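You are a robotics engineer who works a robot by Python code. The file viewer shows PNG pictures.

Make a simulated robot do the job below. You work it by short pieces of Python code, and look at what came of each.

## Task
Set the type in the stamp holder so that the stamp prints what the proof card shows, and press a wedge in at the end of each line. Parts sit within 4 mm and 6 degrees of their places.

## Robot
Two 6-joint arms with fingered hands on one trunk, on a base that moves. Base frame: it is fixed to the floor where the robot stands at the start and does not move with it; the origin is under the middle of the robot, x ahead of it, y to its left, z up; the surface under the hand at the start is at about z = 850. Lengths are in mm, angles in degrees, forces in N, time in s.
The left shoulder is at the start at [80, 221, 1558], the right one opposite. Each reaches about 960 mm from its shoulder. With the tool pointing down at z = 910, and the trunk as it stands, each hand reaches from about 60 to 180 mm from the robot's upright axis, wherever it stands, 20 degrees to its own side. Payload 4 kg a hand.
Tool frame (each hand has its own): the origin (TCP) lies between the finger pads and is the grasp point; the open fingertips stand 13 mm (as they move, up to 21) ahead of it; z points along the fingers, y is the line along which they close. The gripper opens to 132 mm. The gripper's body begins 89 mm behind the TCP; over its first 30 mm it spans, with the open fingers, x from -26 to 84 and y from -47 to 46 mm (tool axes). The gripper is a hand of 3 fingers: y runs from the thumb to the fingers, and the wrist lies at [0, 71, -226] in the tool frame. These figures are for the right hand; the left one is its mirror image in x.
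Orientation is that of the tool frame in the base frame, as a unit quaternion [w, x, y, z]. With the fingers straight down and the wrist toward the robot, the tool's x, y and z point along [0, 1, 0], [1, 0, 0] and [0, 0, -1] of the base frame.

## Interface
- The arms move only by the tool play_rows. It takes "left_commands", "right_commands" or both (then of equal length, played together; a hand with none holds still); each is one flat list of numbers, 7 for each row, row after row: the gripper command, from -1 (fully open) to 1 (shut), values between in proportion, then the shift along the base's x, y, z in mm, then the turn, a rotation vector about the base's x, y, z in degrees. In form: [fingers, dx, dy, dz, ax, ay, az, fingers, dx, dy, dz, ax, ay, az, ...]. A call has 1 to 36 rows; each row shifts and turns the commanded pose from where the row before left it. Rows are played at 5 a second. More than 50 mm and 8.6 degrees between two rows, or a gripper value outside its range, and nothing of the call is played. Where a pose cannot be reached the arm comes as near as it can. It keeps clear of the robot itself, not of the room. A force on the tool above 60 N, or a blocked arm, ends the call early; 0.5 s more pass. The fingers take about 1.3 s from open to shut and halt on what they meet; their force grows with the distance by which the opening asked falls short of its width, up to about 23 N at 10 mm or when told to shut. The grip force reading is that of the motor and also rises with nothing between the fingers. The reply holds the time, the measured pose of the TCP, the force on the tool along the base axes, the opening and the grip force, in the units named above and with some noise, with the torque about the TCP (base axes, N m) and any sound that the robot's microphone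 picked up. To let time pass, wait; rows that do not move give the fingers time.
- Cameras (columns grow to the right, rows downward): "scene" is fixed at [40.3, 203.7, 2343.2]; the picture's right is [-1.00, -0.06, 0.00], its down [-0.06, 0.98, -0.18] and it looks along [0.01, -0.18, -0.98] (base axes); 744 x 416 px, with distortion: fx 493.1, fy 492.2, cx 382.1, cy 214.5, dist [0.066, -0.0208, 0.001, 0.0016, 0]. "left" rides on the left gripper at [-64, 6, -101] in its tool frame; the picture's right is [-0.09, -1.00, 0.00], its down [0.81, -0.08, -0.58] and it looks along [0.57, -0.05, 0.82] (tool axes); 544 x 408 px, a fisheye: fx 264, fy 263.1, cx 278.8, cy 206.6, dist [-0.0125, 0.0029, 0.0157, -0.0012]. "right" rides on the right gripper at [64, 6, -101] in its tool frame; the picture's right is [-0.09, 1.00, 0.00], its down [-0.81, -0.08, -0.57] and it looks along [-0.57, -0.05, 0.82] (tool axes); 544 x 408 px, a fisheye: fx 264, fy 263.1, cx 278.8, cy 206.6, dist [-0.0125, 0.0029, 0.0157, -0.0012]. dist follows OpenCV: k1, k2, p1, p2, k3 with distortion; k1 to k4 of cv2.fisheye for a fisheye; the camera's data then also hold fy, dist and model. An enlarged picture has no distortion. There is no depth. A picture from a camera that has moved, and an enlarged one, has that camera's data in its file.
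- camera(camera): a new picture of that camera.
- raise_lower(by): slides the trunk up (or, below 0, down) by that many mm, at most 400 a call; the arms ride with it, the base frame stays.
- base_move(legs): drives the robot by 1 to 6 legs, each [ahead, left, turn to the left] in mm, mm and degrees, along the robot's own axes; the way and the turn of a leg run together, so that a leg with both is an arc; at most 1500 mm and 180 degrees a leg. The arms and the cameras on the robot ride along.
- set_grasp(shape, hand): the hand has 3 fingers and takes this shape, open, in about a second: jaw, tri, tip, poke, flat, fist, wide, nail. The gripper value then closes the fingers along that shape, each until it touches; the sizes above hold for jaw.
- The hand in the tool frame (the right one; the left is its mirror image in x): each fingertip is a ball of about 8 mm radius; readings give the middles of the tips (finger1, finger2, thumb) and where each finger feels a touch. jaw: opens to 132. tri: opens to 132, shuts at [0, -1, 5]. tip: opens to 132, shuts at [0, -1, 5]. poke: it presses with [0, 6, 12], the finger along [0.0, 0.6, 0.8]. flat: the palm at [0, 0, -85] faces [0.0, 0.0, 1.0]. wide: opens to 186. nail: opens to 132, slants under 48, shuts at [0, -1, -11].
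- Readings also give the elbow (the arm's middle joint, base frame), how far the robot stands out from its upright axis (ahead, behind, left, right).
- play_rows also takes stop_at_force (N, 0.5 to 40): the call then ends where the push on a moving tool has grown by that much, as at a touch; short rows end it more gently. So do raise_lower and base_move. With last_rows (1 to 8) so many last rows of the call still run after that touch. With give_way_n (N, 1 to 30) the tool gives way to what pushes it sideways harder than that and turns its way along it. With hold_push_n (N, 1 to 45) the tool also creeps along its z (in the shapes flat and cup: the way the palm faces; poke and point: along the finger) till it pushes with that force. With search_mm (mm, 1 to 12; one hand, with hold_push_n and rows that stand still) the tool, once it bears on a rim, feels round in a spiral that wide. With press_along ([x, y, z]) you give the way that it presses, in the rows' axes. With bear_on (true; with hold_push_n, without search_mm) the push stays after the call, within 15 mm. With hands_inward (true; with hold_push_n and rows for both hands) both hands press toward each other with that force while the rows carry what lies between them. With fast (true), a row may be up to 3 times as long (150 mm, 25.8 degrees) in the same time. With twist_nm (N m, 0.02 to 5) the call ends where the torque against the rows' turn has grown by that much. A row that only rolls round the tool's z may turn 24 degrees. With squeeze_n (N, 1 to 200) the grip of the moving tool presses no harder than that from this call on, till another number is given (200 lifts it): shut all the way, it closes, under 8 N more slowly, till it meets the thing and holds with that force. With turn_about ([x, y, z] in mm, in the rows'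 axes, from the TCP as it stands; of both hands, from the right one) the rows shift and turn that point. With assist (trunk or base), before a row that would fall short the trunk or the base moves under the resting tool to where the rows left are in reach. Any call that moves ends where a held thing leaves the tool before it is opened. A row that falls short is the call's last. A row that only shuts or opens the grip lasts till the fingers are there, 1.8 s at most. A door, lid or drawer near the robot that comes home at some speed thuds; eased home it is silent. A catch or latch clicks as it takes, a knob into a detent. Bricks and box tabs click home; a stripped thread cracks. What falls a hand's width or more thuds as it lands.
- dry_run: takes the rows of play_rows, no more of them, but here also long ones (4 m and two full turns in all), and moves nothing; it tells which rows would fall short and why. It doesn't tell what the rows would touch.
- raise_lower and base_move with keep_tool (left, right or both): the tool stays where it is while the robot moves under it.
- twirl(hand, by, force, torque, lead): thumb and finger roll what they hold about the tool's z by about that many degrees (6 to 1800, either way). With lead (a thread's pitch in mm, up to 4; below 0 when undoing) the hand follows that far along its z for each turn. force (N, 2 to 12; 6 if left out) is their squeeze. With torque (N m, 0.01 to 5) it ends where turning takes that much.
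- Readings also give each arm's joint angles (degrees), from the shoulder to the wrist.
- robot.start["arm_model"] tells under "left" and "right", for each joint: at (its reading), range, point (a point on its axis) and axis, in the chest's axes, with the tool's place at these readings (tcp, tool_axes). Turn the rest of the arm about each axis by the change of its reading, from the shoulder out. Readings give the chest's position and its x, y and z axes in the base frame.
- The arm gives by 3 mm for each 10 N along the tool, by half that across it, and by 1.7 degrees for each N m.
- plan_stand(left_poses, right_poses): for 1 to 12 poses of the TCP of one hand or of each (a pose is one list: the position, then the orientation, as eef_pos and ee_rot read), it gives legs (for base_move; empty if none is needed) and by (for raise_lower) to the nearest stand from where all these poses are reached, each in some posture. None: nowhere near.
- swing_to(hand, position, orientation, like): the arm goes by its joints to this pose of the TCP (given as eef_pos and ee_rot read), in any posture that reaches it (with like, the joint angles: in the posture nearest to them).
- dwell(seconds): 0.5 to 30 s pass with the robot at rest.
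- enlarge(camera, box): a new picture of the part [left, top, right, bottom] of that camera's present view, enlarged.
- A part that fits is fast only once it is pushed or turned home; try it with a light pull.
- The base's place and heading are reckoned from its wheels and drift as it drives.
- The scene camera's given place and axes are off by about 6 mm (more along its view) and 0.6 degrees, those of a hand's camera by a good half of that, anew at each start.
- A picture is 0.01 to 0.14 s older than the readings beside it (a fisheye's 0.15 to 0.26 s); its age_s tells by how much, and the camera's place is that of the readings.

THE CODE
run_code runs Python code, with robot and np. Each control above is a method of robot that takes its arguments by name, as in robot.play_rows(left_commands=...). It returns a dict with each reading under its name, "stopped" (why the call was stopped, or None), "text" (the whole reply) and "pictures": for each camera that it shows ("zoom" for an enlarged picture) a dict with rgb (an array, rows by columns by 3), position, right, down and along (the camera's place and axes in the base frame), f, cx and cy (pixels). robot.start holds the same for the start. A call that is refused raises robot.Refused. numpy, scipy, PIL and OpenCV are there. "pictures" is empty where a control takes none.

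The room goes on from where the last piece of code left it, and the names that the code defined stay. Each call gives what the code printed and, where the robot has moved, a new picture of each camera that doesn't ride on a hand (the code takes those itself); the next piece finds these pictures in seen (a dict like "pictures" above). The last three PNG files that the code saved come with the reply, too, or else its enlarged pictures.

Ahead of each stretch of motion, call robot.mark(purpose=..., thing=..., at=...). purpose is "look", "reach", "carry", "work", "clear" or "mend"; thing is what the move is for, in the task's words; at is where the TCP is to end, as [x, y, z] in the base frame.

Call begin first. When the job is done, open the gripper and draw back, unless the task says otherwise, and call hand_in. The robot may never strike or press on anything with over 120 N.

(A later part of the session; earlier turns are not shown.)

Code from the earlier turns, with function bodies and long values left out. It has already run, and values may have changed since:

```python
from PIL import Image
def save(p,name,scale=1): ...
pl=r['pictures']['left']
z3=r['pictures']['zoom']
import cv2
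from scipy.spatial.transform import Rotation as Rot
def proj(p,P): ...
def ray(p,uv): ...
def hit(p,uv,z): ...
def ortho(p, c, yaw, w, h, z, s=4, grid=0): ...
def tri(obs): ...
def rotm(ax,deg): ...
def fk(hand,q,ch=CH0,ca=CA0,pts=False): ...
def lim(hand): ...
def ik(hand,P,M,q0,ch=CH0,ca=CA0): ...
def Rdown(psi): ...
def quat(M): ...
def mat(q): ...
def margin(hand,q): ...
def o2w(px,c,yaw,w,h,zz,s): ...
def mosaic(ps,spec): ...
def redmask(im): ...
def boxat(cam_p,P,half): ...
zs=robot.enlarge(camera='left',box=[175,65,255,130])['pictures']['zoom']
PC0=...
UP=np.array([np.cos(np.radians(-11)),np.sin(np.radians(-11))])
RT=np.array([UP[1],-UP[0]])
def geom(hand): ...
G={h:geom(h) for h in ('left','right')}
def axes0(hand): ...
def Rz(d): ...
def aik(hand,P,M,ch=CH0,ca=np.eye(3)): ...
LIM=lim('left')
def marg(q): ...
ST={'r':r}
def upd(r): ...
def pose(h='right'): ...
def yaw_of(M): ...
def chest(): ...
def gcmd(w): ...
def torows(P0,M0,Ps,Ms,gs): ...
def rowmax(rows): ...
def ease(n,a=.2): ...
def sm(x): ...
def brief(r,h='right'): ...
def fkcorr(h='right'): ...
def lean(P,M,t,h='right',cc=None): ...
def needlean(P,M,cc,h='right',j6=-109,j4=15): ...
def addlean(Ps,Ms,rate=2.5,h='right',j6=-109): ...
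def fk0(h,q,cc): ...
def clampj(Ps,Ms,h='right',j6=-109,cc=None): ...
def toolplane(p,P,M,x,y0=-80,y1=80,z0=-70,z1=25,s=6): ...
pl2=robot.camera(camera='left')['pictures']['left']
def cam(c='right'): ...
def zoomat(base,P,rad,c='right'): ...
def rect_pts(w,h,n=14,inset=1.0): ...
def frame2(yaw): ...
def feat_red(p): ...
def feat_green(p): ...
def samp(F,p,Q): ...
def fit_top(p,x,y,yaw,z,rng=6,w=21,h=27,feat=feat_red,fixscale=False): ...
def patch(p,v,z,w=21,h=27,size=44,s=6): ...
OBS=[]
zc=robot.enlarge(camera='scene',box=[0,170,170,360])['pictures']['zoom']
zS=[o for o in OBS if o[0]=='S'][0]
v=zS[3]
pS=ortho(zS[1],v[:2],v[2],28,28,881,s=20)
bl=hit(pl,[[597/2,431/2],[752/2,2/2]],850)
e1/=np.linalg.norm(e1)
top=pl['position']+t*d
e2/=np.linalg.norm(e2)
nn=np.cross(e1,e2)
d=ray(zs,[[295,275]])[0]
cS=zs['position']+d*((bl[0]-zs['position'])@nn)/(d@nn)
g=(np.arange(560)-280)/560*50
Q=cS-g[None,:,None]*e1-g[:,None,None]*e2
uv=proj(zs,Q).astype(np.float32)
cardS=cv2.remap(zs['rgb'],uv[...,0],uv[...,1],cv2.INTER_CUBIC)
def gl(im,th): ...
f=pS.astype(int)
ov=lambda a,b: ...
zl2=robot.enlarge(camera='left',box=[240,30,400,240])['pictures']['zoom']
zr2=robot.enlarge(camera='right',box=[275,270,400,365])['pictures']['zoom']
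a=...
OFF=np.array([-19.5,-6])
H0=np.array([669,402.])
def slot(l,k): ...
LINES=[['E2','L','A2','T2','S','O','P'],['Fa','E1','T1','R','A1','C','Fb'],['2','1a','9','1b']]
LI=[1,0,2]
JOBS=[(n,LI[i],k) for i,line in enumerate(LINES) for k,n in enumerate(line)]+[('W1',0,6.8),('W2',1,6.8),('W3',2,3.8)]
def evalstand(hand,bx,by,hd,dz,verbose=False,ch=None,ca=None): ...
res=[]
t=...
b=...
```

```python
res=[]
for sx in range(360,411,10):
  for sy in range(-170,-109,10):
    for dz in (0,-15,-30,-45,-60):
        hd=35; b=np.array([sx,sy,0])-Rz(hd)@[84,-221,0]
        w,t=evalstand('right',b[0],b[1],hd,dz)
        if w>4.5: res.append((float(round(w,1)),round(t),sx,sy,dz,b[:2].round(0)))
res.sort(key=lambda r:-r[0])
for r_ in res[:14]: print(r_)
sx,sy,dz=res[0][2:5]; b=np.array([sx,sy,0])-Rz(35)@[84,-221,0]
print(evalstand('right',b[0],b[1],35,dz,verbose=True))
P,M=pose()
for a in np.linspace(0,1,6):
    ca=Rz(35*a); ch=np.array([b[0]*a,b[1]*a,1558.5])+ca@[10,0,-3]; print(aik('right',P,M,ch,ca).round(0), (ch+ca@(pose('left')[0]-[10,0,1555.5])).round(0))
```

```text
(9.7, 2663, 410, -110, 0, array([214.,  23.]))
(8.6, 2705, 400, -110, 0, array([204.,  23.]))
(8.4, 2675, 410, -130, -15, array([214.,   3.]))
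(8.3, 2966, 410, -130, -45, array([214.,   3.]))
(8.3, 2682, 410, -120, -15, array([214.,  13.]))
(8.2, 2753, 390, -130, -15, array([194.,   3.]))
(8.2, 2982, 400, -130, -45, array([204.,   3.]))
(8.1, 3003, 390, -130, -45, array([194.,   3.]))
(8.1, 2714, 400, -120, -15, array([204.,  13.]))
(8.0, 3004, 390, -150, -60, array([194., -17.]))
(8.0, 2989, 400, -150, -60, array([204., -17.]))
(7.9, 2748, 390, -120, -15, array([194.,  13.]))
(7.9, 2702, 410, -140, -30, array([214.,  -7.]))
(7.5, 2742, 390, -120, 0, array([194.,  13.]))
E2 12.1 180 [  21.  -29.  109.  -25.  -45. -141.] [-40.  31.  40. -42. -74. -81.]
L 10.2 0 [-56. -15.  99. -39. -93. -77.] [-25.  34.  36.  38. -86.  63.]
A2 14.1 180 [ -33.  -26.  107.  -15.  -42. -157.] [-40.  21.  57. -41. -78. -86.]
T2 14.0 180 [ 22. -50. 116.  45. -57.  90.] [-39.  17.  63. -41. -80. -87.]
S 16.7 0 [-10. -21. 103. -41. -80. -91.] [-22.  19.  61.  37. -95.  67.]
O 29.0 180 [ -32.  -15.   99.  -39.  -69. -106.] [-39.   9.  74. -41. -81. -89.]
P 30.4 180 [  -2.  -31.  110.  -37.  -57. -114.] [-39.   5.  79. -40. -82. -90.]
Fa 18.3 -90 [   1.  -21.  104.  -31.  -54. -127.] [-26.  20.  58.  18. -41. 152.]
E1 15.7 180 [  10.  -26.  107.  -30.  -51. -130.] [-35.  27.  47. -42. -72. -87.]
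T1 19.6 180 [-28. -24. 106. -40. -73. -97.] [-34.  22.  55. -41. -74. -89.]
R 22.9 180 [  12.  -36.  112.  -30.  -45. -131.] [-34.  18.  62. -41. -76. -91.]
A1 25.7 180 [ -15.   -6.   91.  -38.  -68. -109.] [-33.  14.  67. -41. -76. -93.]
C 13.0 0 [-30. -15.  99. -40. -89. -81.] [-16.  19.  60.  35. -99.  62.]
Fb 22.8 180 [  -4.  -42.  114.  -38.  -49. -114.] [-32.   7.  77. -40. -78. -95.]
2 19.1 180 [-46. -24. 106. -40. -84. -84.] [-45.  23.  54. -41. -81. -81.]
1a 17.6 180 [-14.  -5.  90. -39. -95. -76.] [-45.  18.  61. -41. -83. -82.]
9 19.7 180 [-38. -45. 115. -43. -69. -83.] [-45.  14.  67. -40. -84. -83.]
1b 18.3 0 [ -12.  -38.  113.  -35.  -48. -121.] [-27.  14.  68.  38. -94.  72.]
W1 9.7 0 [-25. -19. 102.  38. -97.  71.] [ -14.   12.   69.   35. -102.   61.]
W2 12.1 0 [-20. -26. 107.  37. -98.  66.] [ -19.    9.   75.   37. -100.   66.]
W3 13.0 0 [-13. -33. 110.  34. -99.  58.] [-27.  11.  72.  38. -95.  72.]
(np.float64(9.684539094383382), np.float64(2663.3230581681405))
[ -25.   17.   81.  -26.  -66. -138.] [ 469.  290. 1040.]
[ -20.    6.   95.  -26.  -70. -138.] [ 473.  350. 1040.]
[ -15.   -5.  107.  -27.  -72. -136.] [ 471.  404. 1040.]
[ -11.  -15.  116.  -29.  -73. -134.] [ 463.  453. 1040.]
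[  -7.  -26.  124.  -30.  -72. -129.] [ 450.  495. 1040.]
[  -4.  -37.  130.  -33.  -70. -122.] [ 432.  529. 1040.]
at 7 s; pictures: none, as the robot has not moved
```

```python
b=np.array([397,-114,0])-Rz(35)@[84,-221,0]; x0,y0,h0=ST['r']['robot x, y, heading']
v=Rz(-35)@(b-[x0,y0,0]); print(b,v)
robot.mark(purpose='reach',thing='type E',at=[656.,-80.,885.])
r=upd(robot.base_move(legs=[[0,0,35-h0],[float(v[0]),float(v[1]),0]],keep_tool='right')); print(r['text'])
p2=cam(); save(p2,'a.png',2)
```

```text
[201.43  18.85   0.  ] [ 175.49 -102.31    0.  ]
time: 17.0
left_eef_pos: [412.8, 528.5, 1040.5]
left_ee_rot: [0.178, 0.417, 0.819, 0.352]
left_contact_force: [0.0, -0.6, -0.1]
left_moment: [-0.01, 0.02, 0.01]
left_grip_width: 132.1
left_grasp_force: 0.1
left_shape: jaw
left_fingertips: [[-11.6, 74.3, 4.7], [12.2, 74.0, 5.0], [0.1, -75.4, 4.1]]
left_joint angles: [14.0, -14.5, 0.0, 121.3, 1.5, -100.5, -13.8]
left_elbow: [105.0, 201.0, 1185.5]
right_eef_pos: [599.6, -23.3, 992.3]
right_ee_rot: [-0.002, -0.627, 0.779, 0.002]
right_contact_force: [0.8, 0.0, 0.2]
right_moment: [-0.01, 0.0, 0.02]
right_grip_width: 37.8
right_grasp_force: 0.0
right_shape: tip
right_fingertips: [[12.1, 26.7, 5.1], [-12.3, 26.1, 5.1], [0.4, -28.0, 4.4]]
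right_joint angles: [-1.7, -33.8, 0.0, 129.0, -31.3, -70.1, -125.6]
right_elbow: [260.3, -222.6, 1225.9]
trunk travel left (down, up): [-811.0, 29.0]
robot x, y, heading: [206.2, 18.9, 36.1]
stands out: [534.0, 290.0, 336.0, 329.0]
chest position: [206.8, 20.2, 1557.8]
chest axes: [[0.8077, 0.5896, -0.0006], [-0.5896, 0.8077, -0.0002], [0.0004, 0.0006, 1.0]]
at 17 s; pictures: scene, a.png
```

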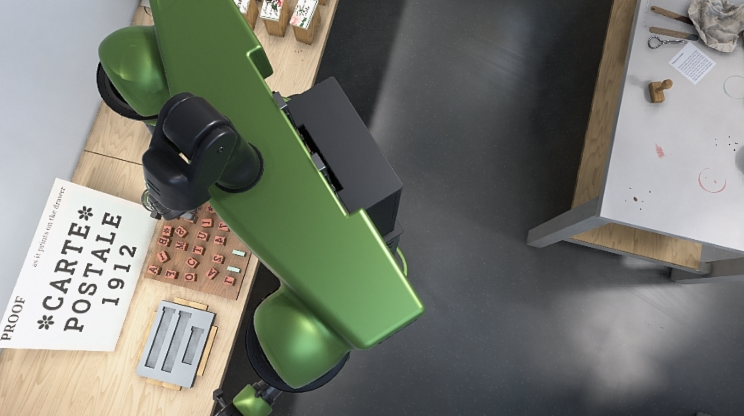

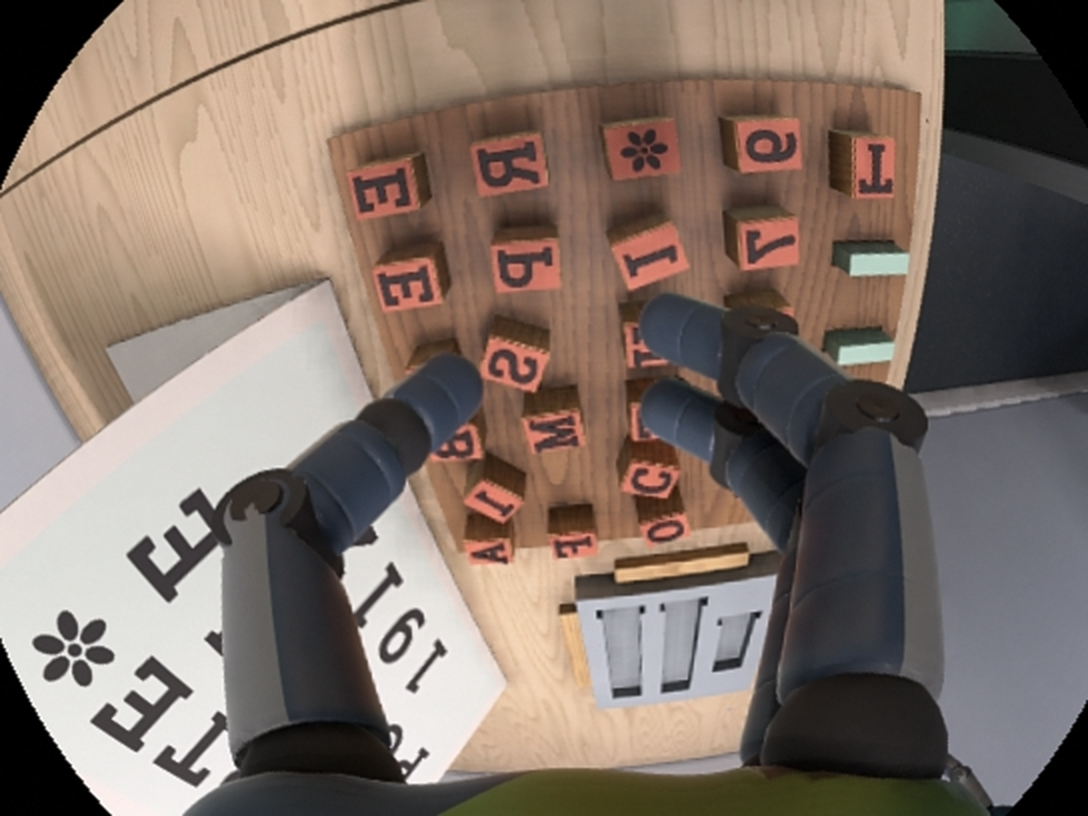

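```python
ZT=885.
OBS=[]; A_=[];B_=[]
for n in ['E2','E1','R','P','Fb','1b','9','T2','S','C','O','1a']:
    x,y,u=PC0[n]; x+=-16; y+=2
    zz=zoomat(p2,[x,y,ZT],28); v,sc_=fit_top(zz,x,y,u+1,ZT,rng=9)
    print(n,v,round(sc_),'d',v[:3]-PC0[n])
    if sc_>20: OBS.append((n,zz,pose(),v)); A_.append(PC0[n][:2]); B_.append(v[:2])
Tm,_=cv2.estimateAffinePartial2D(np.array(A_),np.array(B_),method=cv2.LMEDS); print(Tm,np.degrees(np.arctan2(Tm[1,0],Tm[0,0])),np.hypot(Tm[0,0],Tm[1,0]))
dyaw=np.degrees(np.arctan2(Tm[1,0],Tm[0,0]))
PC={n:np.r_[Tm@[x,y,1],u+dyaw] for n,(x,y,u) in PC0.items()}
for o in OBS: print(o[0],(o[3][:3]-PC[o[0]]).round(2))
```

```text
E2 [658.85 -72.32 -12.17   1.01] 30 d [-16.25   1.78   0.63]
E1 [666.54 -29.42 -11.22   1.01] 35 d [-16.76   2.28   0.68]
R [607.07 -63.07  -9.7    1.01] 41 d [-16.43   1.33   0.5 ]
P [614.66 -20.17 -14.03   1.01] 40 d [-16.94   1.73   0.67]
Fb [555.29 -53.9   -6.54   1.01] 36 d [-16.61   0.6    0.76]
1b [563.63  -8.99 186.2    1.02] 43 d [-17.17   1.01   0.7 ]
9 [503.53 -44.66  -6.99   1.01] 40 d [-16.77   0.04   0.61]
T2 [454.67 -27.06  81.91   1.01] 37 d [-16.93  -0.56   0.91]
S [635.75  23.27 143.12   1.02] 32 d [-17.35   2.27   0.72]
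C [590.38 113.06 148.99   1.02] 31 d [-18.62   2.46   0.79]
O [589.32 156.77   2.6    1.02] 29 d [-19.18   2.97   0.7 ]
1a [677.48 102.   -54.37   1.02] 33 d [-18.12   3.6    0.53]
[[  1.    -0.01 -18.28]
 [  0.01   1.    -6.67]] 0.7512036127949834 1.001799757652021
E2 [-0.1  -0.28 -0.13]
E1 [-0.07  0.03 -0.07]
R [-0.07 -0.08 -0.25]
P [-0.03  0.14 -0.08]
Fb [-0.03 -0.15  0.01]
1b [-0.01  0.08 -0.05]
9 [ 0.03 -0.04 -0.15]
T2 [ 0.2  -0.03  0.15]
S [ 0.08  0.33 -0.03]
C [0.07 0.95 0.04]
O [ 0.08  1.39 -0.05]
1a [ 0.26  0.97 -0.22]
at 17 s; pictures: 063_zoom.png, 064_zoom.png, 065_zoom.png
```

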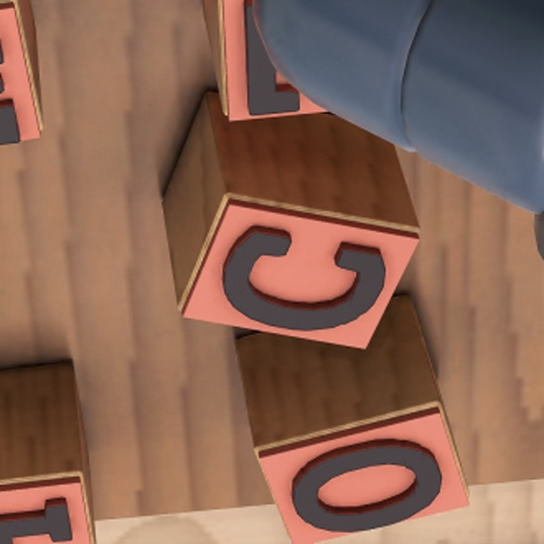

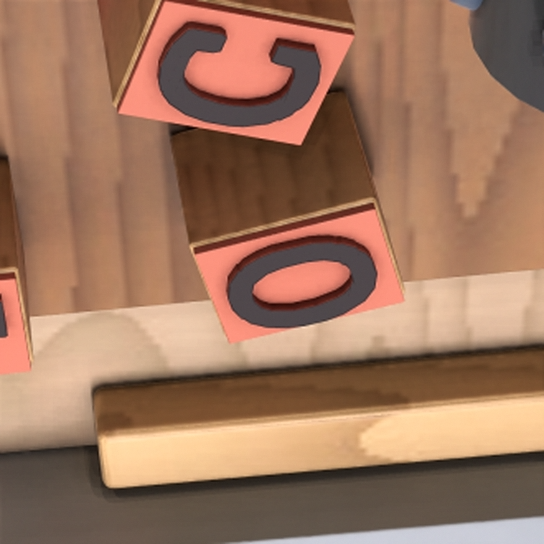

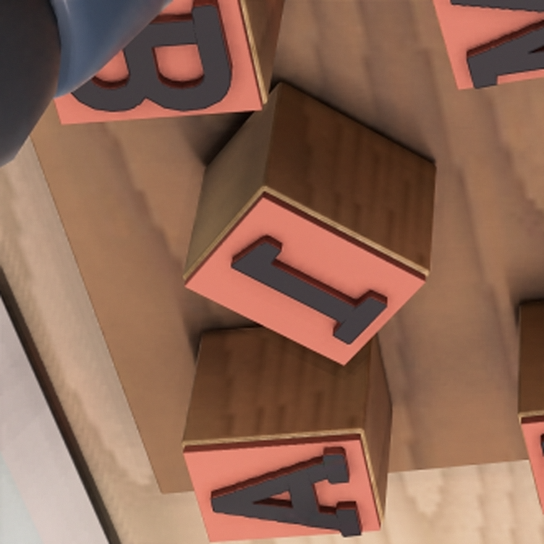

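```python
def wrap(a): return (a+180)%360-180
def smoothpoly(pts,rad,N=500):
    pts=[np.array(p,float) for p in pts]; out=[pts[0]]
    for i in range(1,len(pts)-1):
        a,b,c=pts[i-1:i+2]; la,lc=np.linalg.norm(b-a),np.linalg.norm(c-b)
        r_=rad[i-1] if hasattr(rad,'__len__') else rad
        ra,rc=(r_ if hasattr(r_,'__len__') else (r_,r_))
        ra=min(ra,la*(.5 if i>1 else 1)); rc=min(rc,lc*(.5 if i<len(pts)-2 else 1))
        u=b+(a-b)/max(la,1e-9)*ra; v=b+(c-b)/max(lc,1e-9)*rc
        out+=[(1-t)**2*u+2*t*(1-t)*b+t*t*v for t in np.linspace(0,1,25)]
    out.append(pts[-1]); out=np.array(out); d=np.r_[0,np.cumsum(np.linalg.norm(np.diff(out,axis=0),axis=1)+1e-9)]
    s_=np.linspace(0,d[-1],N); return np.stack([np.interp(s_,d,out[:,k]) for k in range(3)],1)
def turn_to(P0,psi0,P1,psi1,cc):
    qa=aik('right',P0,Rdown(psi0),*cc); qb=aik('right',P1,Rdown(psi1),*cc)
    est=-(qb[5]-qa[5])-(qb[0]-qa[0])-.5*(qb[3]-qa[3]); d=wrap(psi1-psi0)
    return min([d-360,d,d+360],key=lambda x:abs(x-est))
def plan(pts,psi1,rad=12,zfree=None,vmax=42,vz=16,w=None,wrows=(0,1),wmax=8.1,M1=None):
    P0,M0=pose(); cc=fkcorr(); psi0=yaw_of(M0); D=smoothpoly([P0]+list(pts),rad); dpsi=turn_to(P0,psi0,D[-1],psi1,cc)
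    dP=np.diff(D,axis=0); hor=np.linalg.norm(dP[:,:2],axis=1)
    wt=hor.copy() if hor.sum()>15 else np.linalg.norm(dP,axis=1)+1e-9
    if zfree is not None: wt=wt*sm((D[1:,2]-zfree)/4+1)+1e-9
    fr=np.r_[0,np.cumsum(wt)]; fr/=fr[-1]
    dt=np.sqrt((hor/vmax)**2+(dP[:,2]/vz)**2); dt=np.maximum(dt,np.diff(fr)*abs(dpsi)/wmax); T=np.r_[0,np.cumsum(dt)]
    n=max(2,int(np.ceil(T[-1]+1.3)))
    while True:
        tt=ease(n,min(.5,1.3/n))*T[-1]; Ps=np.stack([np.interp(tt,T,D[:,k]) for k in range(3)],1); f=np.interp(tt,T,fr)
        E0=Rot.from_matrix(M0@Rdown(psi0).T).as_rotvec(); E1=np.zeros(3) if M1 is None else Rot.from_matrix(M1@Rdown(psi1).T).as_rotvec()
        Ms=[Rot.from_rotvec(E0*(1-a)+E1*a).as_matrix()@Rdown(psi0+dpsi*a) for a in f]
        Ps,Ms,e,qs=clampj(list(Ps),Ms,cc=cc)
        w0=ST.get('w',38); 
        if w is None: gs=[ST.get('g',gcmd(38))]*n
        else: gs=[gcmd(w0+(w-w0)*sm(((i+1)/n-wrows[0])/(wrows[1]-wrows[0]))) for i in range(n)]
        rows=torows(P0,M0,Ps,Ms,gs); _,a,b=rowmax(rows)
        if a<49.5 and b<8.55: break
        n+=1
    return dict(rows=rows,Ps=np.array(Ps),qs=np.array(qs),e=e,dpsi=dpsi,n=n,w=w)
def play(rows,show=True,**k):
    r=upd(robot.play_rows(right_commands=[float(x) for x in rows],**k)); ST['g']=rows[-7]
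    if ST['g']<1: ST['w']=66*(1-ST['g'])
    if show: brief(r)
    return r
def run(pl_,**k):
    rows=pl_['rows']
    if pl_['n']<=36:
        t=robot.dry_run(right_commands=rows)['text']
        if 'fall short' in t: print(t); raise RuntimeError('short')
        return play(rows,**k)
    h=(pl_['n']//2)*7; play(rows[:h],show=False,**k); return play(rows[h:],**k)
ST['g']=gcmd(38); ST['w']=38
def tgt(n,o=180): return np.array([PC[n][0],PC[n][1],0.]),PC[n][2]+o
ch,ca=fkcorr(); print(ch,evalstand('right',0,0,0,0,ch=ch-[3,7,0],ca=Rz(35.4)))
T_,psi=tgt('E2')
pl_=plan([T_+[0,0,935],T_+[0,0,912]],psi,rad=20); print(pl_['n'],pl_['dpsi'],pl_['Ps'].round(0).tolist())
r=run(pl_); p3=cam(); save(p3,'a.png',2); print(T_,psi)
```

```text
[ 207.9    22.   1556.69] (np.float64(6.567928393015624), np.float64(2723.906232485883))
7 0.29165176786264624 [[605.0, -28.0, 987.0], [619.0, -39.0, 974.0], [633.0, -50.0, 960.0], [647.0, -62.0, 947.0], [656.0, -70.0, 932.0], [659.0, -72.0, 918.0], [659.0, -72.0, 912.0]]
right hand would fall short: row 5, 6, 7 (row 5: the arm would meet the robot's body; short by 15.0 mm and 0.0 degrees; no clear posture reaches the last pose from here; it does with the base 0.0 mm ahead and 100.0 to the left; it does with the tool turned by [-3.0, -15.0, 0.0] degrees about the base axes; with assist the robot looks for a place from which the rows are in reach)
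right fingertips at the last pose, as now bent (base frame): [[630.0, -78.0, 906.0], [635.0, -54.0, 906.0], [687.0, -77.0, 907.0]]
Traceback (most recent call last):
  File "code24", line 55, in <module>
    r=run(pl_); p3=cam(); save(p3,'a.png',2); print(T_,psi)
  File "code24", line 47, in run
    if 'fall short' in t: print(t); raise RuntimeError('short')
                                    ^^^^^^^^^^^^^^^^^^^^^^^^^^^
RuntimeError: short
at 17 s; pictures: scene
```

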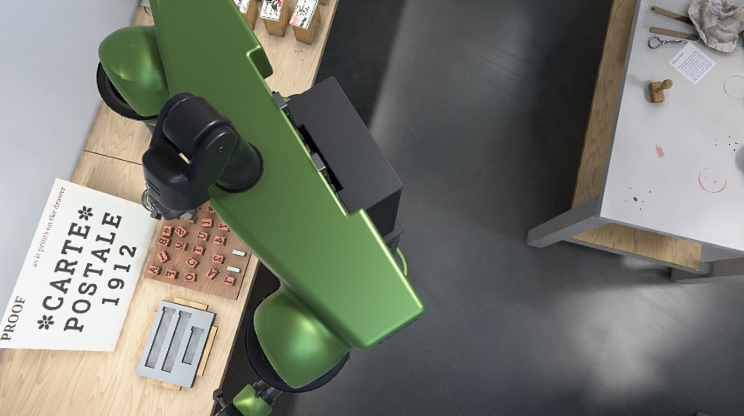

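```python
def dry_pose(P,M,steps=6,psi=None):
    P0,M0=pose(); cc=fkcorr(); q0=aik('right',P0,M0,*cc); q1=aik('right',P,M,*cc)
    if q1 is None: return 'far'
    Ps=[];Ms=[]
    for a in np.linspace(0,1,steps+1)[1:]:
        p_,m_=fk0('right',q0+(q1-q0)*a,cc); Ps.append(p_); Ms.append(m_)
    t=robot.dry_run(right_commands=torows(P0,M0,Ps,Ms,[ST['g']]*steps))['text'].split('\n')[0]
    return t
cc=fkcorr()
for j2 in (-55,-45,-35,-25,-15,-5,10,30):
    s_=''
    for j1 in range(-70,41,10):
        p_,m_=fk0('right',[j1,j2,min(115,90-j2*.8),-35,-60,-120],cc); t=dry_pose(p_,m_,3)
        s_+=' ok ' if 'every' in t else (' BOD' if 'body' in t else ' ?  ')
    print(j2,s_)
print('   ',''.join('%4d'%j for j in range(-70,41,10)))
```

```text
-55  BOD BOD BOD BOD BOD BOD BOD BOD BOD ?   ?   ?  
-45  ok  ok  ok  ok  ok  ok  ok  ok  ok  BOD BOD BOD
-35  ok  ok  ok  ok  ok  ok  ok  ok  ok  BOD BOD BOD
-25  ok  ok  ok  ok  ok  ok  ok  ok  ok  ok  BOD BOD
-15  ok  ok  ok  ok  ok  ok  ok  ok  ok  ok  ok  ok 
-5  ok  ok  ok  ok  ok  ok  ok  ok  ok  ok  ok  ok 
10  ?   ok  ok  ok  ok  ok  ok  ok  ok  ok  ok  ok 
30  ?   ?   ok  ok  ok  ok  ok  ok  ok  ok  ok  ok 
     -70 -60 -50 -40 -30 -20 -10   0  10  20  30  40
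at 17 s; pictures: scene
```

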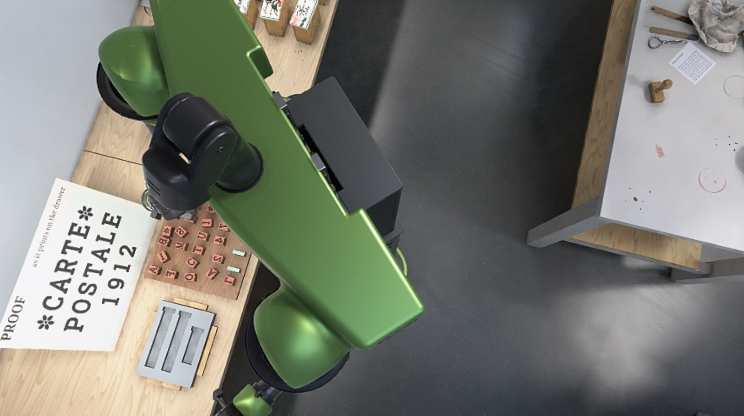

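```python
for j2,j4 in ((-52,116),(-50,116),(-48,115),(-46,115),(-40,113),(-30,110),(-25,108),(-20,104)):
    s_=''
    for j1 in (-40,-10,6,10,13,16,19,22,26):
        p_,m_=fk0('right',[j1,j2,j4,-35,-50,-120],cc); t=dry_pose(p_,m_,3)
        s_+=' ok ' if 'every' in t else (' BOD' if 'body' in t else ' ?  ')
    print(j2,s_)
p_,m_=fk0('right',[-70,10,82,-35,-60,-120],cc); print(p_,dry_pose(p_,m_,3))
def marg(q):
    if q is None: return -99
    m=np.minimum(q-LIM[:,0],LIM[:,1]-q); m[2]=(q[2]-16)/2
    return min(m.min(),(-q[4]-20),(q[1]+48)*2+3,max(13-q[0],(q[1]+20)*2)+3)
PCs={n:tuple(v) for n,v in PC.items()}; PC0_old=dict(PC0); PC0=PCs; OFF=np.zeros(2); H0=Tm@[687,408,1]; print(H0)
res=[]
for hd in (36,28,20):
 for sx in range(360,421,15):
  for sy in range(-170,-90,12):
    for dz in (25,0,-25):
        b=np.array([sx,sy,0])-Rz(hd)@[84,-221,0]
        w,t=evalstand('right',b[0],b[1],hd,dz)
        if w>2: res.append((float(round(w,1)),round(t),hd,sx,sy,dz,b[:2].round(0)))
res.sort(key=lambda r:-r[0])
for r_ in res[:30]: print(r_)
print('shoulder now',cc[0]+cc[1]@G['right']['S'])
```

```text
-52  ok  ok  ok  ok  ok  ok  BOD BOD BOD
-50  ok  ok  ok  ok  ok  BOD BOD BOD BOD
-48  ok  ok  ok  ok  ok  BOD BOD BOD BOD
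-46  ok  ok  ok  ok  ok  BOD BOD BOD BOD
-40  ok  ok  ok  ok  BOD BOD BOD BOD BOD
-30  ok  ok  ok  ok  ok  ok  BOD BOD BOD
-25  ok  ok  ok  ok  ok  ok  ok  BOD BOD
-20  ok  ok  ok  ok  ok  ok  ok  ok  ok 
[306.29 406.15 953.54] right hand would fall short: row 3 (row 3: the arm would meet the other arm; short by 20.0 mm and 2.0 degrees; the last pose is in reach with the trunk moved by -350.0 mm; with assist the robot looks for a place from which the rows are in reach)
[664.54 411.05]
(4.6, 2830, 28, 375, -134, -25, array([197.,  22.]))
(4.6, 2830, 20, 375, -134, -25, array([220.,  45.]))
(3.0, 2986, 28, 375, -122, -25, array([197.,  34.]))
(3.0, 2986, 20, 375, -122, -25, array([220.,  57.]))
(2.7, 2762, 28, 390, -122, 0, array([212.,  34.]))
(2.7, 2762, 20, 390, -122, 0, array([235.,  57.]))
shoulder now [ 397.94 -112.65 1557.09]
at 17 s; pictures: scene
```

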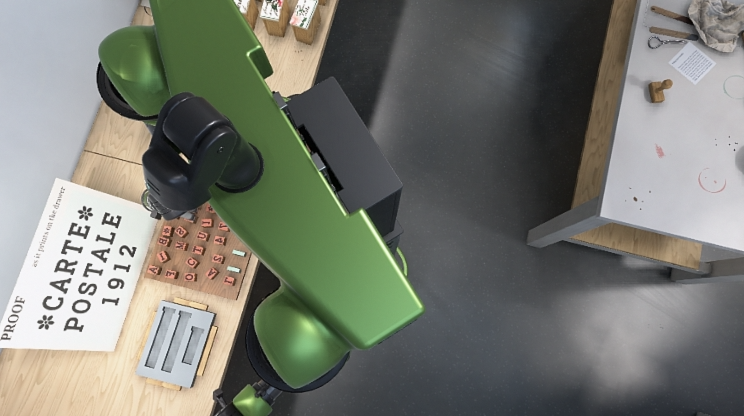

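```python
def marg(q):
    if q is None: return -99
    m=np.minimum(q-LIM[:,0],LIM[:,1]-q); m[2]=(q[2]-16)/2
    return min(m.min(),(-q[4]-20),(q[1]+52)*2+3,max(12-q[0],(q[1]+21)*2)+3)
x0,y0,h0=ST['r']['robot x, y, heading']; dch=cc[1].T@(cc[0]-[x0,y0,0]); res=[]
for dh in (-6,-8,-10,-12,-14):
  for ah in (0,10,20,30):
    for lf in (0,10,20):
      ca=Rz(h0+dh); b=np.array([x0,y0,0])+Rz(h0+dh/2)@[ah,lf,0]; ch=b+ca@dch
      res.append((*[float(round(x,1)) for x in evalstand('right',0,0,0,0,ch=ch,ca=ca)],dh,ah,lf,(ch+ca@G['right']['S']).round(0)))
res.sort(key=lambda r:-r[0])
for r_ in res[:12]: print(r_)
for l,k in ((2,0),(1,0),(0,0)): print(dry_pose(np.r_[slot(l,k),925],Rdown(170)))
print(dry_pose(np.r_[slot(2,0)-UP*40-RT*30,925],Rdown(170)))
```

```text
(3.6, 2730.2, -6, 20, 0, array([ 399., -122., 1557.]))
(3.5, 2718.6, -8, 30, 0, array([ 402., -123., 1557.]))
(3.5, 2791.5, -10, 30, 20, array([ 387., -112., 1557.]))
(3.4, 2749.2, -8, 30, 10, array([ 397., -114., 1557.]))
(3.1, 2768.3, -8, 20, 10, array([ 389., -120., 1557.]))
(3.1, 2755.7, -10, 30, 10, array([ 392., -121., 1557.]))
(2.9, 2686.2, -6, 30, 0, array([ 408., -116., 1557.]))
(2.8, 2795.4, -12, 30, 20, array([ 382., -118., 1557.]))
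(2.7, 2808.1, -10, 20, 20, array([ 378., -117., 1557.]))
(2.3, 2820.6, -8, 10, 20, array([ 375., -117., 1557.]))
(1.7, 2780.8, -6, 10, 10, array([ 385., -119., 1557.]))
(0.9, 2763.3, -6, 20, 10, array([ 394., -113., 1557.]))
every row is in reach
every row is in reach
every row is in reach
every row is in reach
at 17 s; pictures: scene
```

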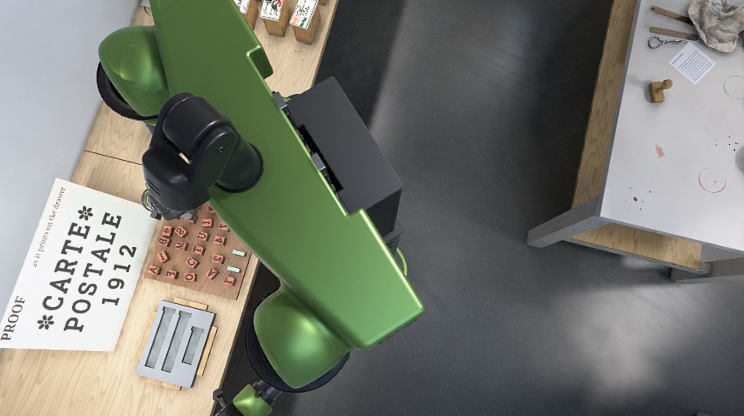

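```python
for dh,ah,lf,dz in ((-9,30,6,0),(-9,20,0,-20)):
    ca=Rz(h0+dh); b=np.array([x0,y0,dz])+Rz(h0+dh/2)@[ah,lf,0]; ch=b+ca@dch
    print(dh,ah,lf,dz,(ch+ca@G['right']['S']).round(0)); print(evalstand('right',0,0,0,0,verbose=True,ch=ch,ca=ca))
# usable joint limits
for q in ([0,-10,97,30,-113,60],[0,-10,97,30,-111,60],[0,-10,97,30,-109.5,60],[-20,-20,105,-8,-43,-170],[-20,-20,105,-8,-43,-168],[-20,-20,105,-8,-43,-166],[-25,45,12,38,-80,60],[-25,42,18,38,-80,60],[-10,-54,118,35,-57,90]):
    p_,m_=fk0('right',q,cc); print(q,dry_pose(p_,m_,6)[:150])
```

```text
-9 30 6 0 [ 397. -121. 1557.]
E2 3.8 180 [   9.  -26.  106.  -26.  -48. -138.] [-48.  40.  24. -44. -68. -75.]
L 11.8 180 [-34. -11.  95.  38. -97.  72.] [-47.  32.  40. -42. -73. -81.]
A2 10.4 180 [ -39.  -23.  105.  -12.  -43. -161.] [-47.  26.  49. -42. -76. -84.]
T2 9.3 180 [  0. -47. 115.  43. -51. 102.] [-47.  21.  57. -41. -78. -86.]
S 18.7 0 [-19. -17. 101. -41. -80. -91.] [-31.  23.  53.  37. -93.  65.]
O 26.4 180 [ -39.  -12.   96.  -38.  -68. -107.] [-47.  13.  69. -41. -80. -89.]
P 26.1 180 [ -11.  -28.  108.  -37.  -58. -114.] [-46.   9.  74. -41. -81. -90.]
Fa 17.1 -90 [  -9.  -18.  101.  -31.  -55. -127.] [-34.  25.  50.  19. -38. 151.]
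E1 10.2 180 [  -1.  -23.  104.  -31.  -53. -129.] [-42.  33.  36. -43. -69. -84.]
T1 15.4 180 [-35. -21. 103. -40. -72. -99.] [-42.  27.  47. -42. -72. -87.]
R 14.2 180 [   1.  -33.  110.  -31.  -47. -129.] [-42.  22.  55. -41. -74. -89.]
A1 22.7 180 [ -23.   -3.   87.  -38.  -67. -109.] [-41.  18.  61. -41. -75. -91.]
C 15.2 0 [-37. -11.  96. -40. -89. -83.] [-25.  23.  53.  35. -96.  61.]
Fb 26.3 180 [ -13.  -39.  113.  -38.  -51. -115.] [-40.  10.  72. -41. -77. -94.]
2 14.9 180 [-51. -21. 104. -41. -82. -87.] [-53.  28.  46. -41. -78. -79.]
1a 18.1 180 [-22.  -1.  86. -39. -94. -76.] [-53.  23.  54. -41. -80. -81.]
9 20.6 180 [-40. -42. 114. -43. -66. -90.] [-53.  18.  61. -41. -82. -82.]
1b 19.8 0 [ -20.  -35.  111.  -34.  -49. -123.] [-36.  18.  62.  38. -92.  71.]
W1 11.4 0 [-32. -16. 100.  38. -98.  70.] [ -23.   16.   64.   35. -100.   61.]
W2 13.2 0 [-28. -23. 105.  36. -99.  65.] [-28.  12.  69.  37. -99.  66.]
W3 11.5 0 [ -21.  -29.  108.   34. -101.   58.] [-35.  15.  66.  38. -94.  71.]
(np.float64(3.778903323543407), np.float64(2739.679399206053))
-9 20 0 -20 [ 391. -131. 1537.]
E2 5.8 180 [   7.  -25.  110.  -26.  -52. -137.] [-47.  40.  28. -43. -70. -79.]
L 12.3 180 [ -34.  -10.   97.   38. -100.   74.] [-47.  32.  42. -42. -75. -83.]
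A2 9.1 180 [ -39.  -22.  107.  -12.  -46. -162.] [-47.  27.  51. -41. -78. -86.]
T2 9.6 180 [ -6. -47. 119.  40. -50. 111.] [-47.  22.  59. -41. -80. -88.]
S 16.7 0 [-19. -16. 103. -40. -83. -93.] [-31.  24.  55.  37. -95.  67.]
O 27.3 180 [ -39.  -11.   98.  -37.  -71. -110.] [-46.  14.  71. -40. -82. -91.]
P 27.5 180 [ -13.  -27.  111.  -36.  -62. -115.] [-46.  10.  76. -40. -83. -92.]
Fa 17.9 -90 [ -10.  -17.  104.  -31.  -59. -128.] [-34.  26.  52.  18. -41. 152.]
E1 11.4 180 [  -2.  -22.  107.  -30.  -57. -129.] [-42.  34.  39. -42. -71. -86.]
T1 16.4 180 [ -35.  -20.  106.  -39.  -75. -101.] [-42.  28.  49. -41. -74. -89.]
R 16.6 180 [  -2.  -32.  113.  -30.  -52. -129.] [-41.  23.  57. -41. -76. -91.]
A1 23.5 180 [ -23.   -1.   89.  -37.  -70. -111.] [-41.  19.  63. -41. -77. -93.]
C 13.1 0 [-37. -10.  98. -40. -91. -85.] [-25.  24.  55.  36. -99.  62.]
Fb 27.0 180 [ -15.  -38.  116.  -36.  -55. -116.] [-40.  11.  74. -40. -79. -96.]
2 15.9 180 [-50. -20. 106. -40. -85. -90.] [-52.  29.  48. -41. -80. -81.]
1a 15.3 180 [-23.  -0.  88. -39. -97. -78.] [-52.  24.  56. -41. -82. -83.]
9 22.0 180 [-39. -41. 117. -42. -68. -94.] [-52.  19.  63. -40. -84. -85.]
1b 17.6 0 [ -21.  -34.  114.  -33.  -53. -124.] [-36.  19.  63.  38. -94.  73.]
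W1 9.3 0 [ -32.  -15.  102.   38. -101.   72.] [ -23.   17.   66.   35. -103.   63.]
W2 10.4 0 [ -28.  -22.  107.   37. -102.   68.] [ -28.   14.   71.   37. -101.   68.]
W3 8.8 0 [ -22.  -28.  111.   35. -104.   61.] [-35.  16.  68.  38. -96.  73.]
(np.float64(5.835668658288112), np.float64(2778.3672554456934))
[0, -10, 97, 30, -113, 60] every row is in reach
[0, -10, 97, 30, -111, 60] every row is in reach
[0, -10, 97, 30, -109.5, 60] every row is in reach
[-20, -20, 105, -8, -43, -170] every row is in reach
[-20, -20, 105, -8, -43, -168] every row is in reach
[-20, -20, 105, -8, -43, -166] every row is in reach
[-25, 45, 12, 38, -80, 60] every row is in reach
[-25, 42, 18, 38, -80, 60] every row is in reach
[-10, -54, 118, 35, -57, 90] every row is in reach
at 17 s; pictures: scene
```

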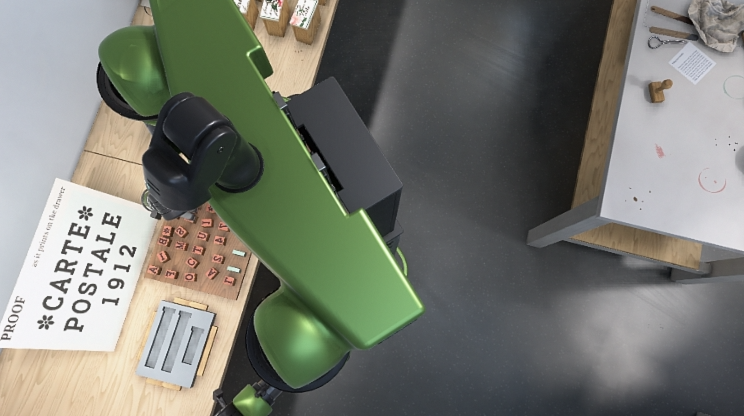

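```python
robot.mark(purpose='reach',thing='type E',at=[659.,-72.,885.])
r=upd(robot.base_move(legs=[[29,9,-9]],keep_tool='both')); brief(r); brief(r,'left'); print(r['robot x, y, heading'])
p2=cam(); OBS=[]; A_=[];B_=[]
for n in ['E2','E1','R','P','Fb','1b','9','T2','S','C','O','1a']:
    x,y,u=PC[n]
    zz=zoomat(p2,[x,y,ZT],26); v,sc_=fit_top(zz,x,y,u,ZT,rng=6)
    print(n,v,round(sc_),'d',v[:3]-PC[n])
    if sc_>20: OBS.append((n,zz,pose(),v)); A_.append(PC0_old[n][:2]); B_.append(v[:2])
Tm,_=cv2.estimateAffinePartial2D(np.array(A_[:9]),np.array(B_[:9]),method=cv2.LMEDS); dyaw=np.degrees(np.arctan2(Tm[1,0],Tm[0,0])); print(dyaw)
PC={n:np.r_[Tm@[x,y,1],u+dyaw] for n,(x,y,u) in PC0_old.items()}; PC0={n:tuple(v) for n,v in PC.items()}; H0=Tm@[687,408,1]
cc=fkcorr(); print('shoulder',cc[0]+cc[1]@G['right']['S']); print(evalstand('right',0,0,0,0,ch=cc[0],ca=cc[1]))
for n,o in (('E2',180),('E1',180),('R',180),('T2',180),('9',180),('A2',180),('L',180),('Fb',180),('2',180)):
    T_,psi=tgt(n,o); print(n,dry_pose(T_+[0,0,885],Rdown(psi))[:90])
print(dry_pose(np.r_[slot(1,0),888],Rdown(170))[:90],dry_pose(np.r_[slot(2,0),925],Rdown(170))[:90])
save(p2,'a.png',1.5)
```

```text
t 19.1 stop None pos [599.0, -24.8, 990.9] yaw 167.7 zax [-0.006, 0.001, -1.0] F [-0.6, -0.9, 0.5] w 37.8 gf 0.1 q [-11.7, -32.8, 0.0, 128.4, -31.6, -71.1, -125.1] tips [[12.1, 26.7, 5.1], [-12.3, 26.1, 5.1], [0.4, -28.0, 4.4]]
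t 19.1 stop None pos [413.9, 528.3, 1041.1] yaw 35.7 zax [0.592, 0.419, -0.689] F [-0.2, 1.4, -0.2] w 132.1 gf 0.0 q [29.6, -23.8, 0.0, 128.2, 2.5, -98.4, -20.4] tips [[-11.6, 74.3, 4.7], [12.2, 74.0, 5.0], [0.1, -75.4, 4.1]]
[226.8, 43.7, 27.0]
E2 [657.85 -72.75 -12.42   1.01] 32 d [-1.1  -0.72 -0.37]
E1 [665.65 -30.11 -11.42   1.01] 37 d [-0.95 -0.65 -0.27]
R [606.36 -63.42  -9.87   1.01] 43 d [-0.77 -0.42 -0.42]
P [614.08 -20.79 -14.18   1.01] 41 d [-0.61 -0.47 -0.23]
Fb [554.87 -54.14  -6.76   1.01] 38 d [-0.44 -0.38 -0.21]
1b [563.3   -9.48 186.03   1.01] 44 d [-0.35 -0.42 -0.22]
9 [503.44 -44.88  -7.09   1.01] 41 d [-0.06 -0.27 -0.24]
T2 [454.76 -27.13  81.81   1.01] 37 d [ 0.29 -0.11  0.05]
S [635.2   22.44 142.97   1.01] 33 d [-0.47 -0.5  -0.18]
C [590.28 112.15 148.85   1.02] 31 d [-0.03  0.04 -0.1 ]
O [589.35 155.8    2.31   1.01] 30 d [ 0.11  0.42 -0.34]
1a [677.02 100.84 -54.51   1.01] 32 d [-0.2  -0.19 -0.36]
0.5907834243342343
shoulder [ 394.38 -118.9  1556.31]
(np.float64(5.589140992893251), np.float64(2744.4080122161663))
E2 every row is in reach
E1 every row is in reach
R every row is in reach
T2 every row is in reach
9 every row is in reach
A2 every row is in reach
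L every row is in reach
Fb every row is in reach
2 every row is in reach
every row is in reach every row is in reach
at 19 s; pictures: scene, a.png
```

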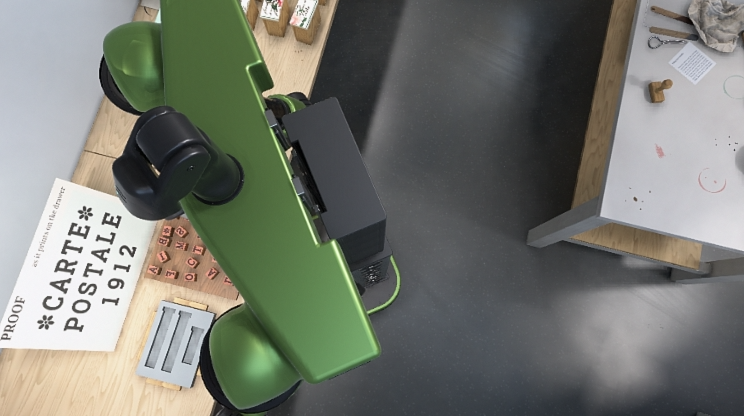

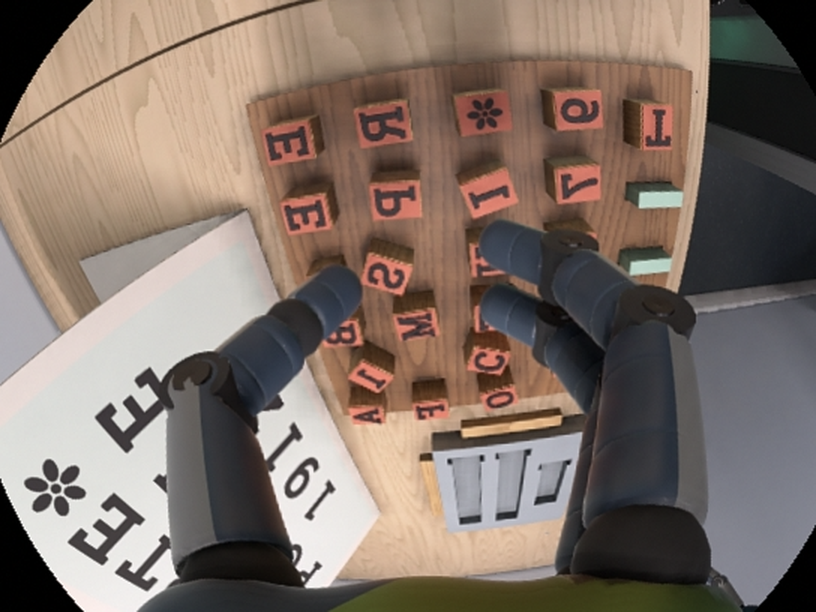

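```python
T_,psi=tgt('E2')
pl_=plan([T_+[0,0,935],T_+[0,0,910]],psi,rad=20)
r=run(pl_); p3=cam(); save(p3,'a.png',2); print(T_,psi)
for n in ['E2','E1','R','P','Fb','1b','S','Fa']:
    x,y,u=PC[n]
    zz=zoomat(p3,[x,y,ZT],22); v,sc_=fit_top(zz,x,y,u,ZT,rng=5)
    print(n,v.round(3).tolist(),round(sc_),'d',v[:3]-PC[n])
    if sc_>25: OBS.append((n,zz,pose(),v))
```

```text
t 21.4 stop None pos [659.0, -71.9, 909.6] yaw 167.7 zax [-0.001, 0.002, -1.0] F [-0.3, 0.9, -0.9] w 37.8 gf 0.1 q [9.4, -26.8, 0.0, 111.4, -24.1, -51.2, -140.5] tips [[12.1, 26.7, 5.1], [-12.3, 26.1, 5.1], [0.4, -28.0, 4.4]]
[657.99 -72.49   0.  ] 167.79078342433422
E2 [657.961, -73.412, -12.209, 1.005] 42 d [-0.03 -0.92  0.  ]
E1 [665.696, -30.707, -11.399, 1.005] 43 d [-0.04 -0.57 -0.09]
R [606.639, -64.605, -9.925, 1.011] 21 d [ 0.19 -1.25 -0.32]
P [617.235, -19.641, -11.008, 0.866] 4 d [3.15 1.26 3.1 ]
Fb [555.462, -55.155, -6.821, 1.032] 32 d [ 0.56 -1.14 -0.11]
1b [557.9, -11.743, 189.383, 0.992] 2 d [-5.42 -2.19  3.29]
S [635.229, 21.755, 143.014, 1.015] 23 d [ 0.15 -0.34  0.02]
Fa [675.423, 22.604, 84.256, 1.009] 47 d [ 0.17 -0.2  -0.13]
at 21 s; pictures: scene, a.png
```

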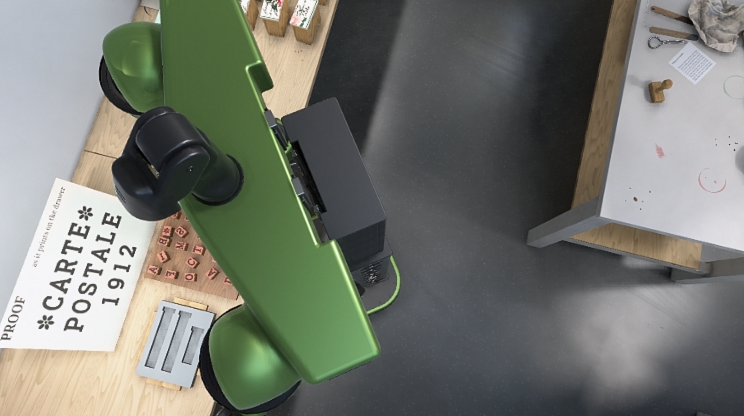

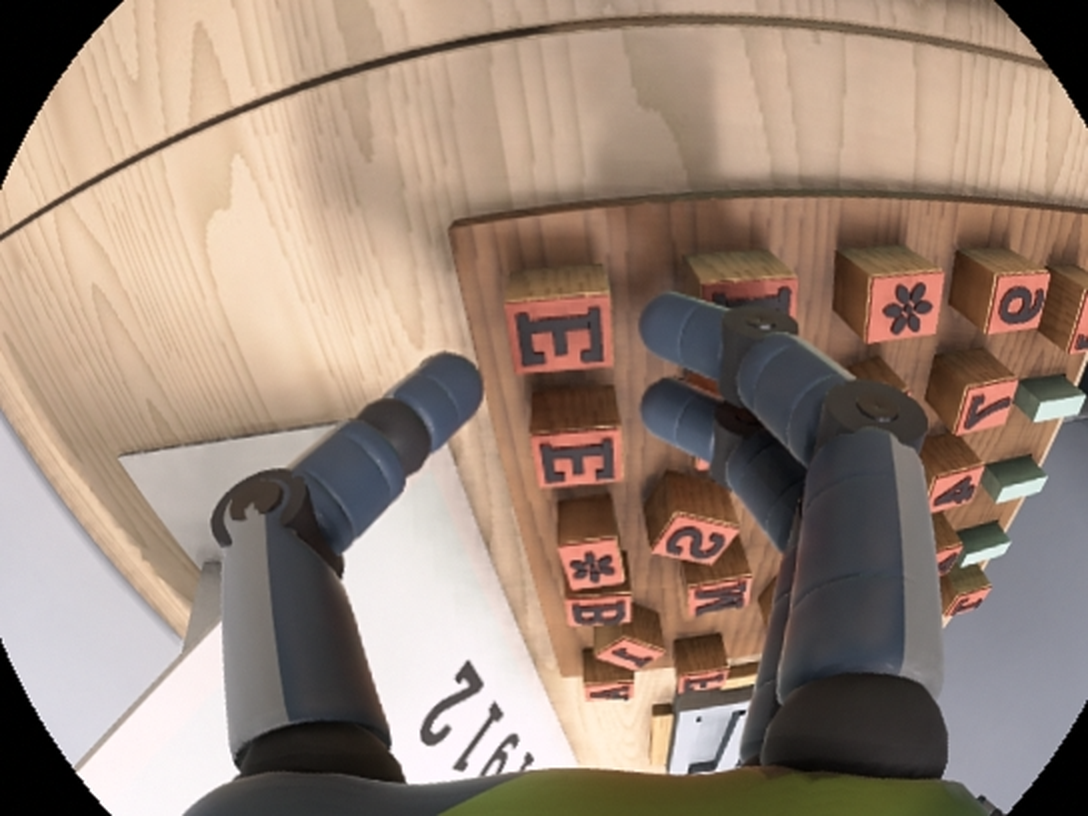

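```python
P,M=pose()
print('cam in tool p3',M.T@(p3['position']-P), (M.T@np.array([p3['right'],p3['down'],p3['along']]).T).T.round(4).tolist())
Pa,Ma=OBS[0][2]; print('cam in tool p2',Ma.T@(p2['position']-Pa), (Ma.T@np.array([p2['right'],p2['down'],p2['along']]).T).T.round(4).tolist())
tips=np.array(ST['r']['right_fingertips']); ims=[]; ZF=[]
for t in tips:
    X=P+M@t; u=proj(p3,X); zz=robot.enlarge(camera='right',box=[int(u[0]-40),int(u[1]-40),int(u[0]+40),int(u[1]+40)])['pictures']['zoom']; ZF.append(zz)
    d=X-zz['position']; D=np.linalg.norm(d); d/=D; a=np.cross(d,[0,0,1]); a/=np.linalg.norm(a); b=np.cross(d,a); al=np.arcsin(8/D)
    th=np.linspace(0,2*np.pi,60); C=zz['position']+100*(np.cos(al)*d+np.sin(al)*(np.cos(th)[:,None]*a+np.sin(th)[:,None]*b))
    im=zz['rgb'].copy()
    for q in proj(zz,C): cv2.circle(im,(int(round(q[0])),int(round(q[1]))),1,(0,255,0),-1)
    ims.append(im)
Image.fromarray(np.hstack(ims)).save('a.png')
```

```text
cam in tool p3 [  64.88    5.79 -100.87] [[-0.0932, 0.9957, 0.0005], [-0.8138, -0.0759, -0.5761], [-0.5735, -0.054, 0.8173]]
cam in tool p2 [  64.22    4.65 -101.34] [[-0.0935, 0.9956, 0.0002], [-0.8136, -0.0764, -0.5764], [-0.5739, -0.0541, 0.8172]]
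at 21 s; pictures: a.png
```

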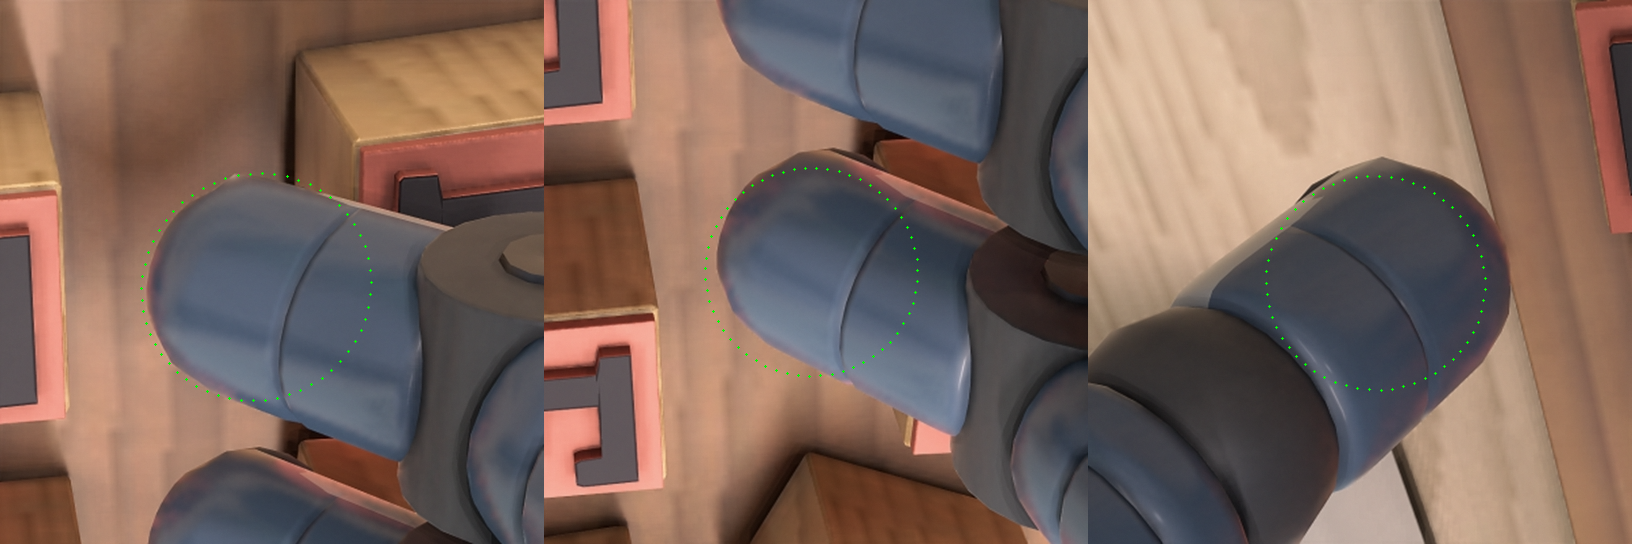

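```python
r=upd(robot.dwell(seconds=.5)); brief(r); p=cam(); P,M=pose()
print(p['position'],p3['position'],M.T@(p['position']-P), (M.T@np.array([p['right'],p['down'],p['along']]).T).T.round(4).tolist())
TCAM=np.array([64.4,5.4,-101.2]); RCAM=np.array([[-0.0932,0.9957,0.0],[-0.8139,-0.0762,-0.5760],[-0.5735,-0.0537,0.8174]]).T
U,_,Vt=np.linalg.svd(RCAM); RCAM=U@Vt
def campose(p):
    R=np.array([p['right'],p['down'],p['along']]).T; U,_,Vt=np.linalg.svd(R); M=U@Vt@RCAM.T; return p['position']-M@TCAM,M
print(campose(p)[0],P)
```

```text
t 21.9 stop None pos [659.4, -71.7, 909.4] yaw 167.7 zax [-0.001, 0.002, -1.0] F [-0.6, 0.7, 0.2] w 37.8 gf 0.0 q [9.4, -26.7, 0.0, 111.3, -24.1, -51.2, -140.4] tips [[12.1, 26.7, 5.1], [-12.3, 26.1, 5.1], [0.4, -28.0, 4.4]]
[ 640.1 -133.9 1010.2] [ 639.6 -134.2 1010.4] [  64.76    5.72 -100.87] [[-0.0931, 0.9957, 0.0005], [-0.8139, -0.0758, -0.5761], [-0.5734, -0.054, 0.8174]]
[659.05 -71.99 909.07] [659.4 -71.7 909.4]
at 22 s; pictures: scene
```

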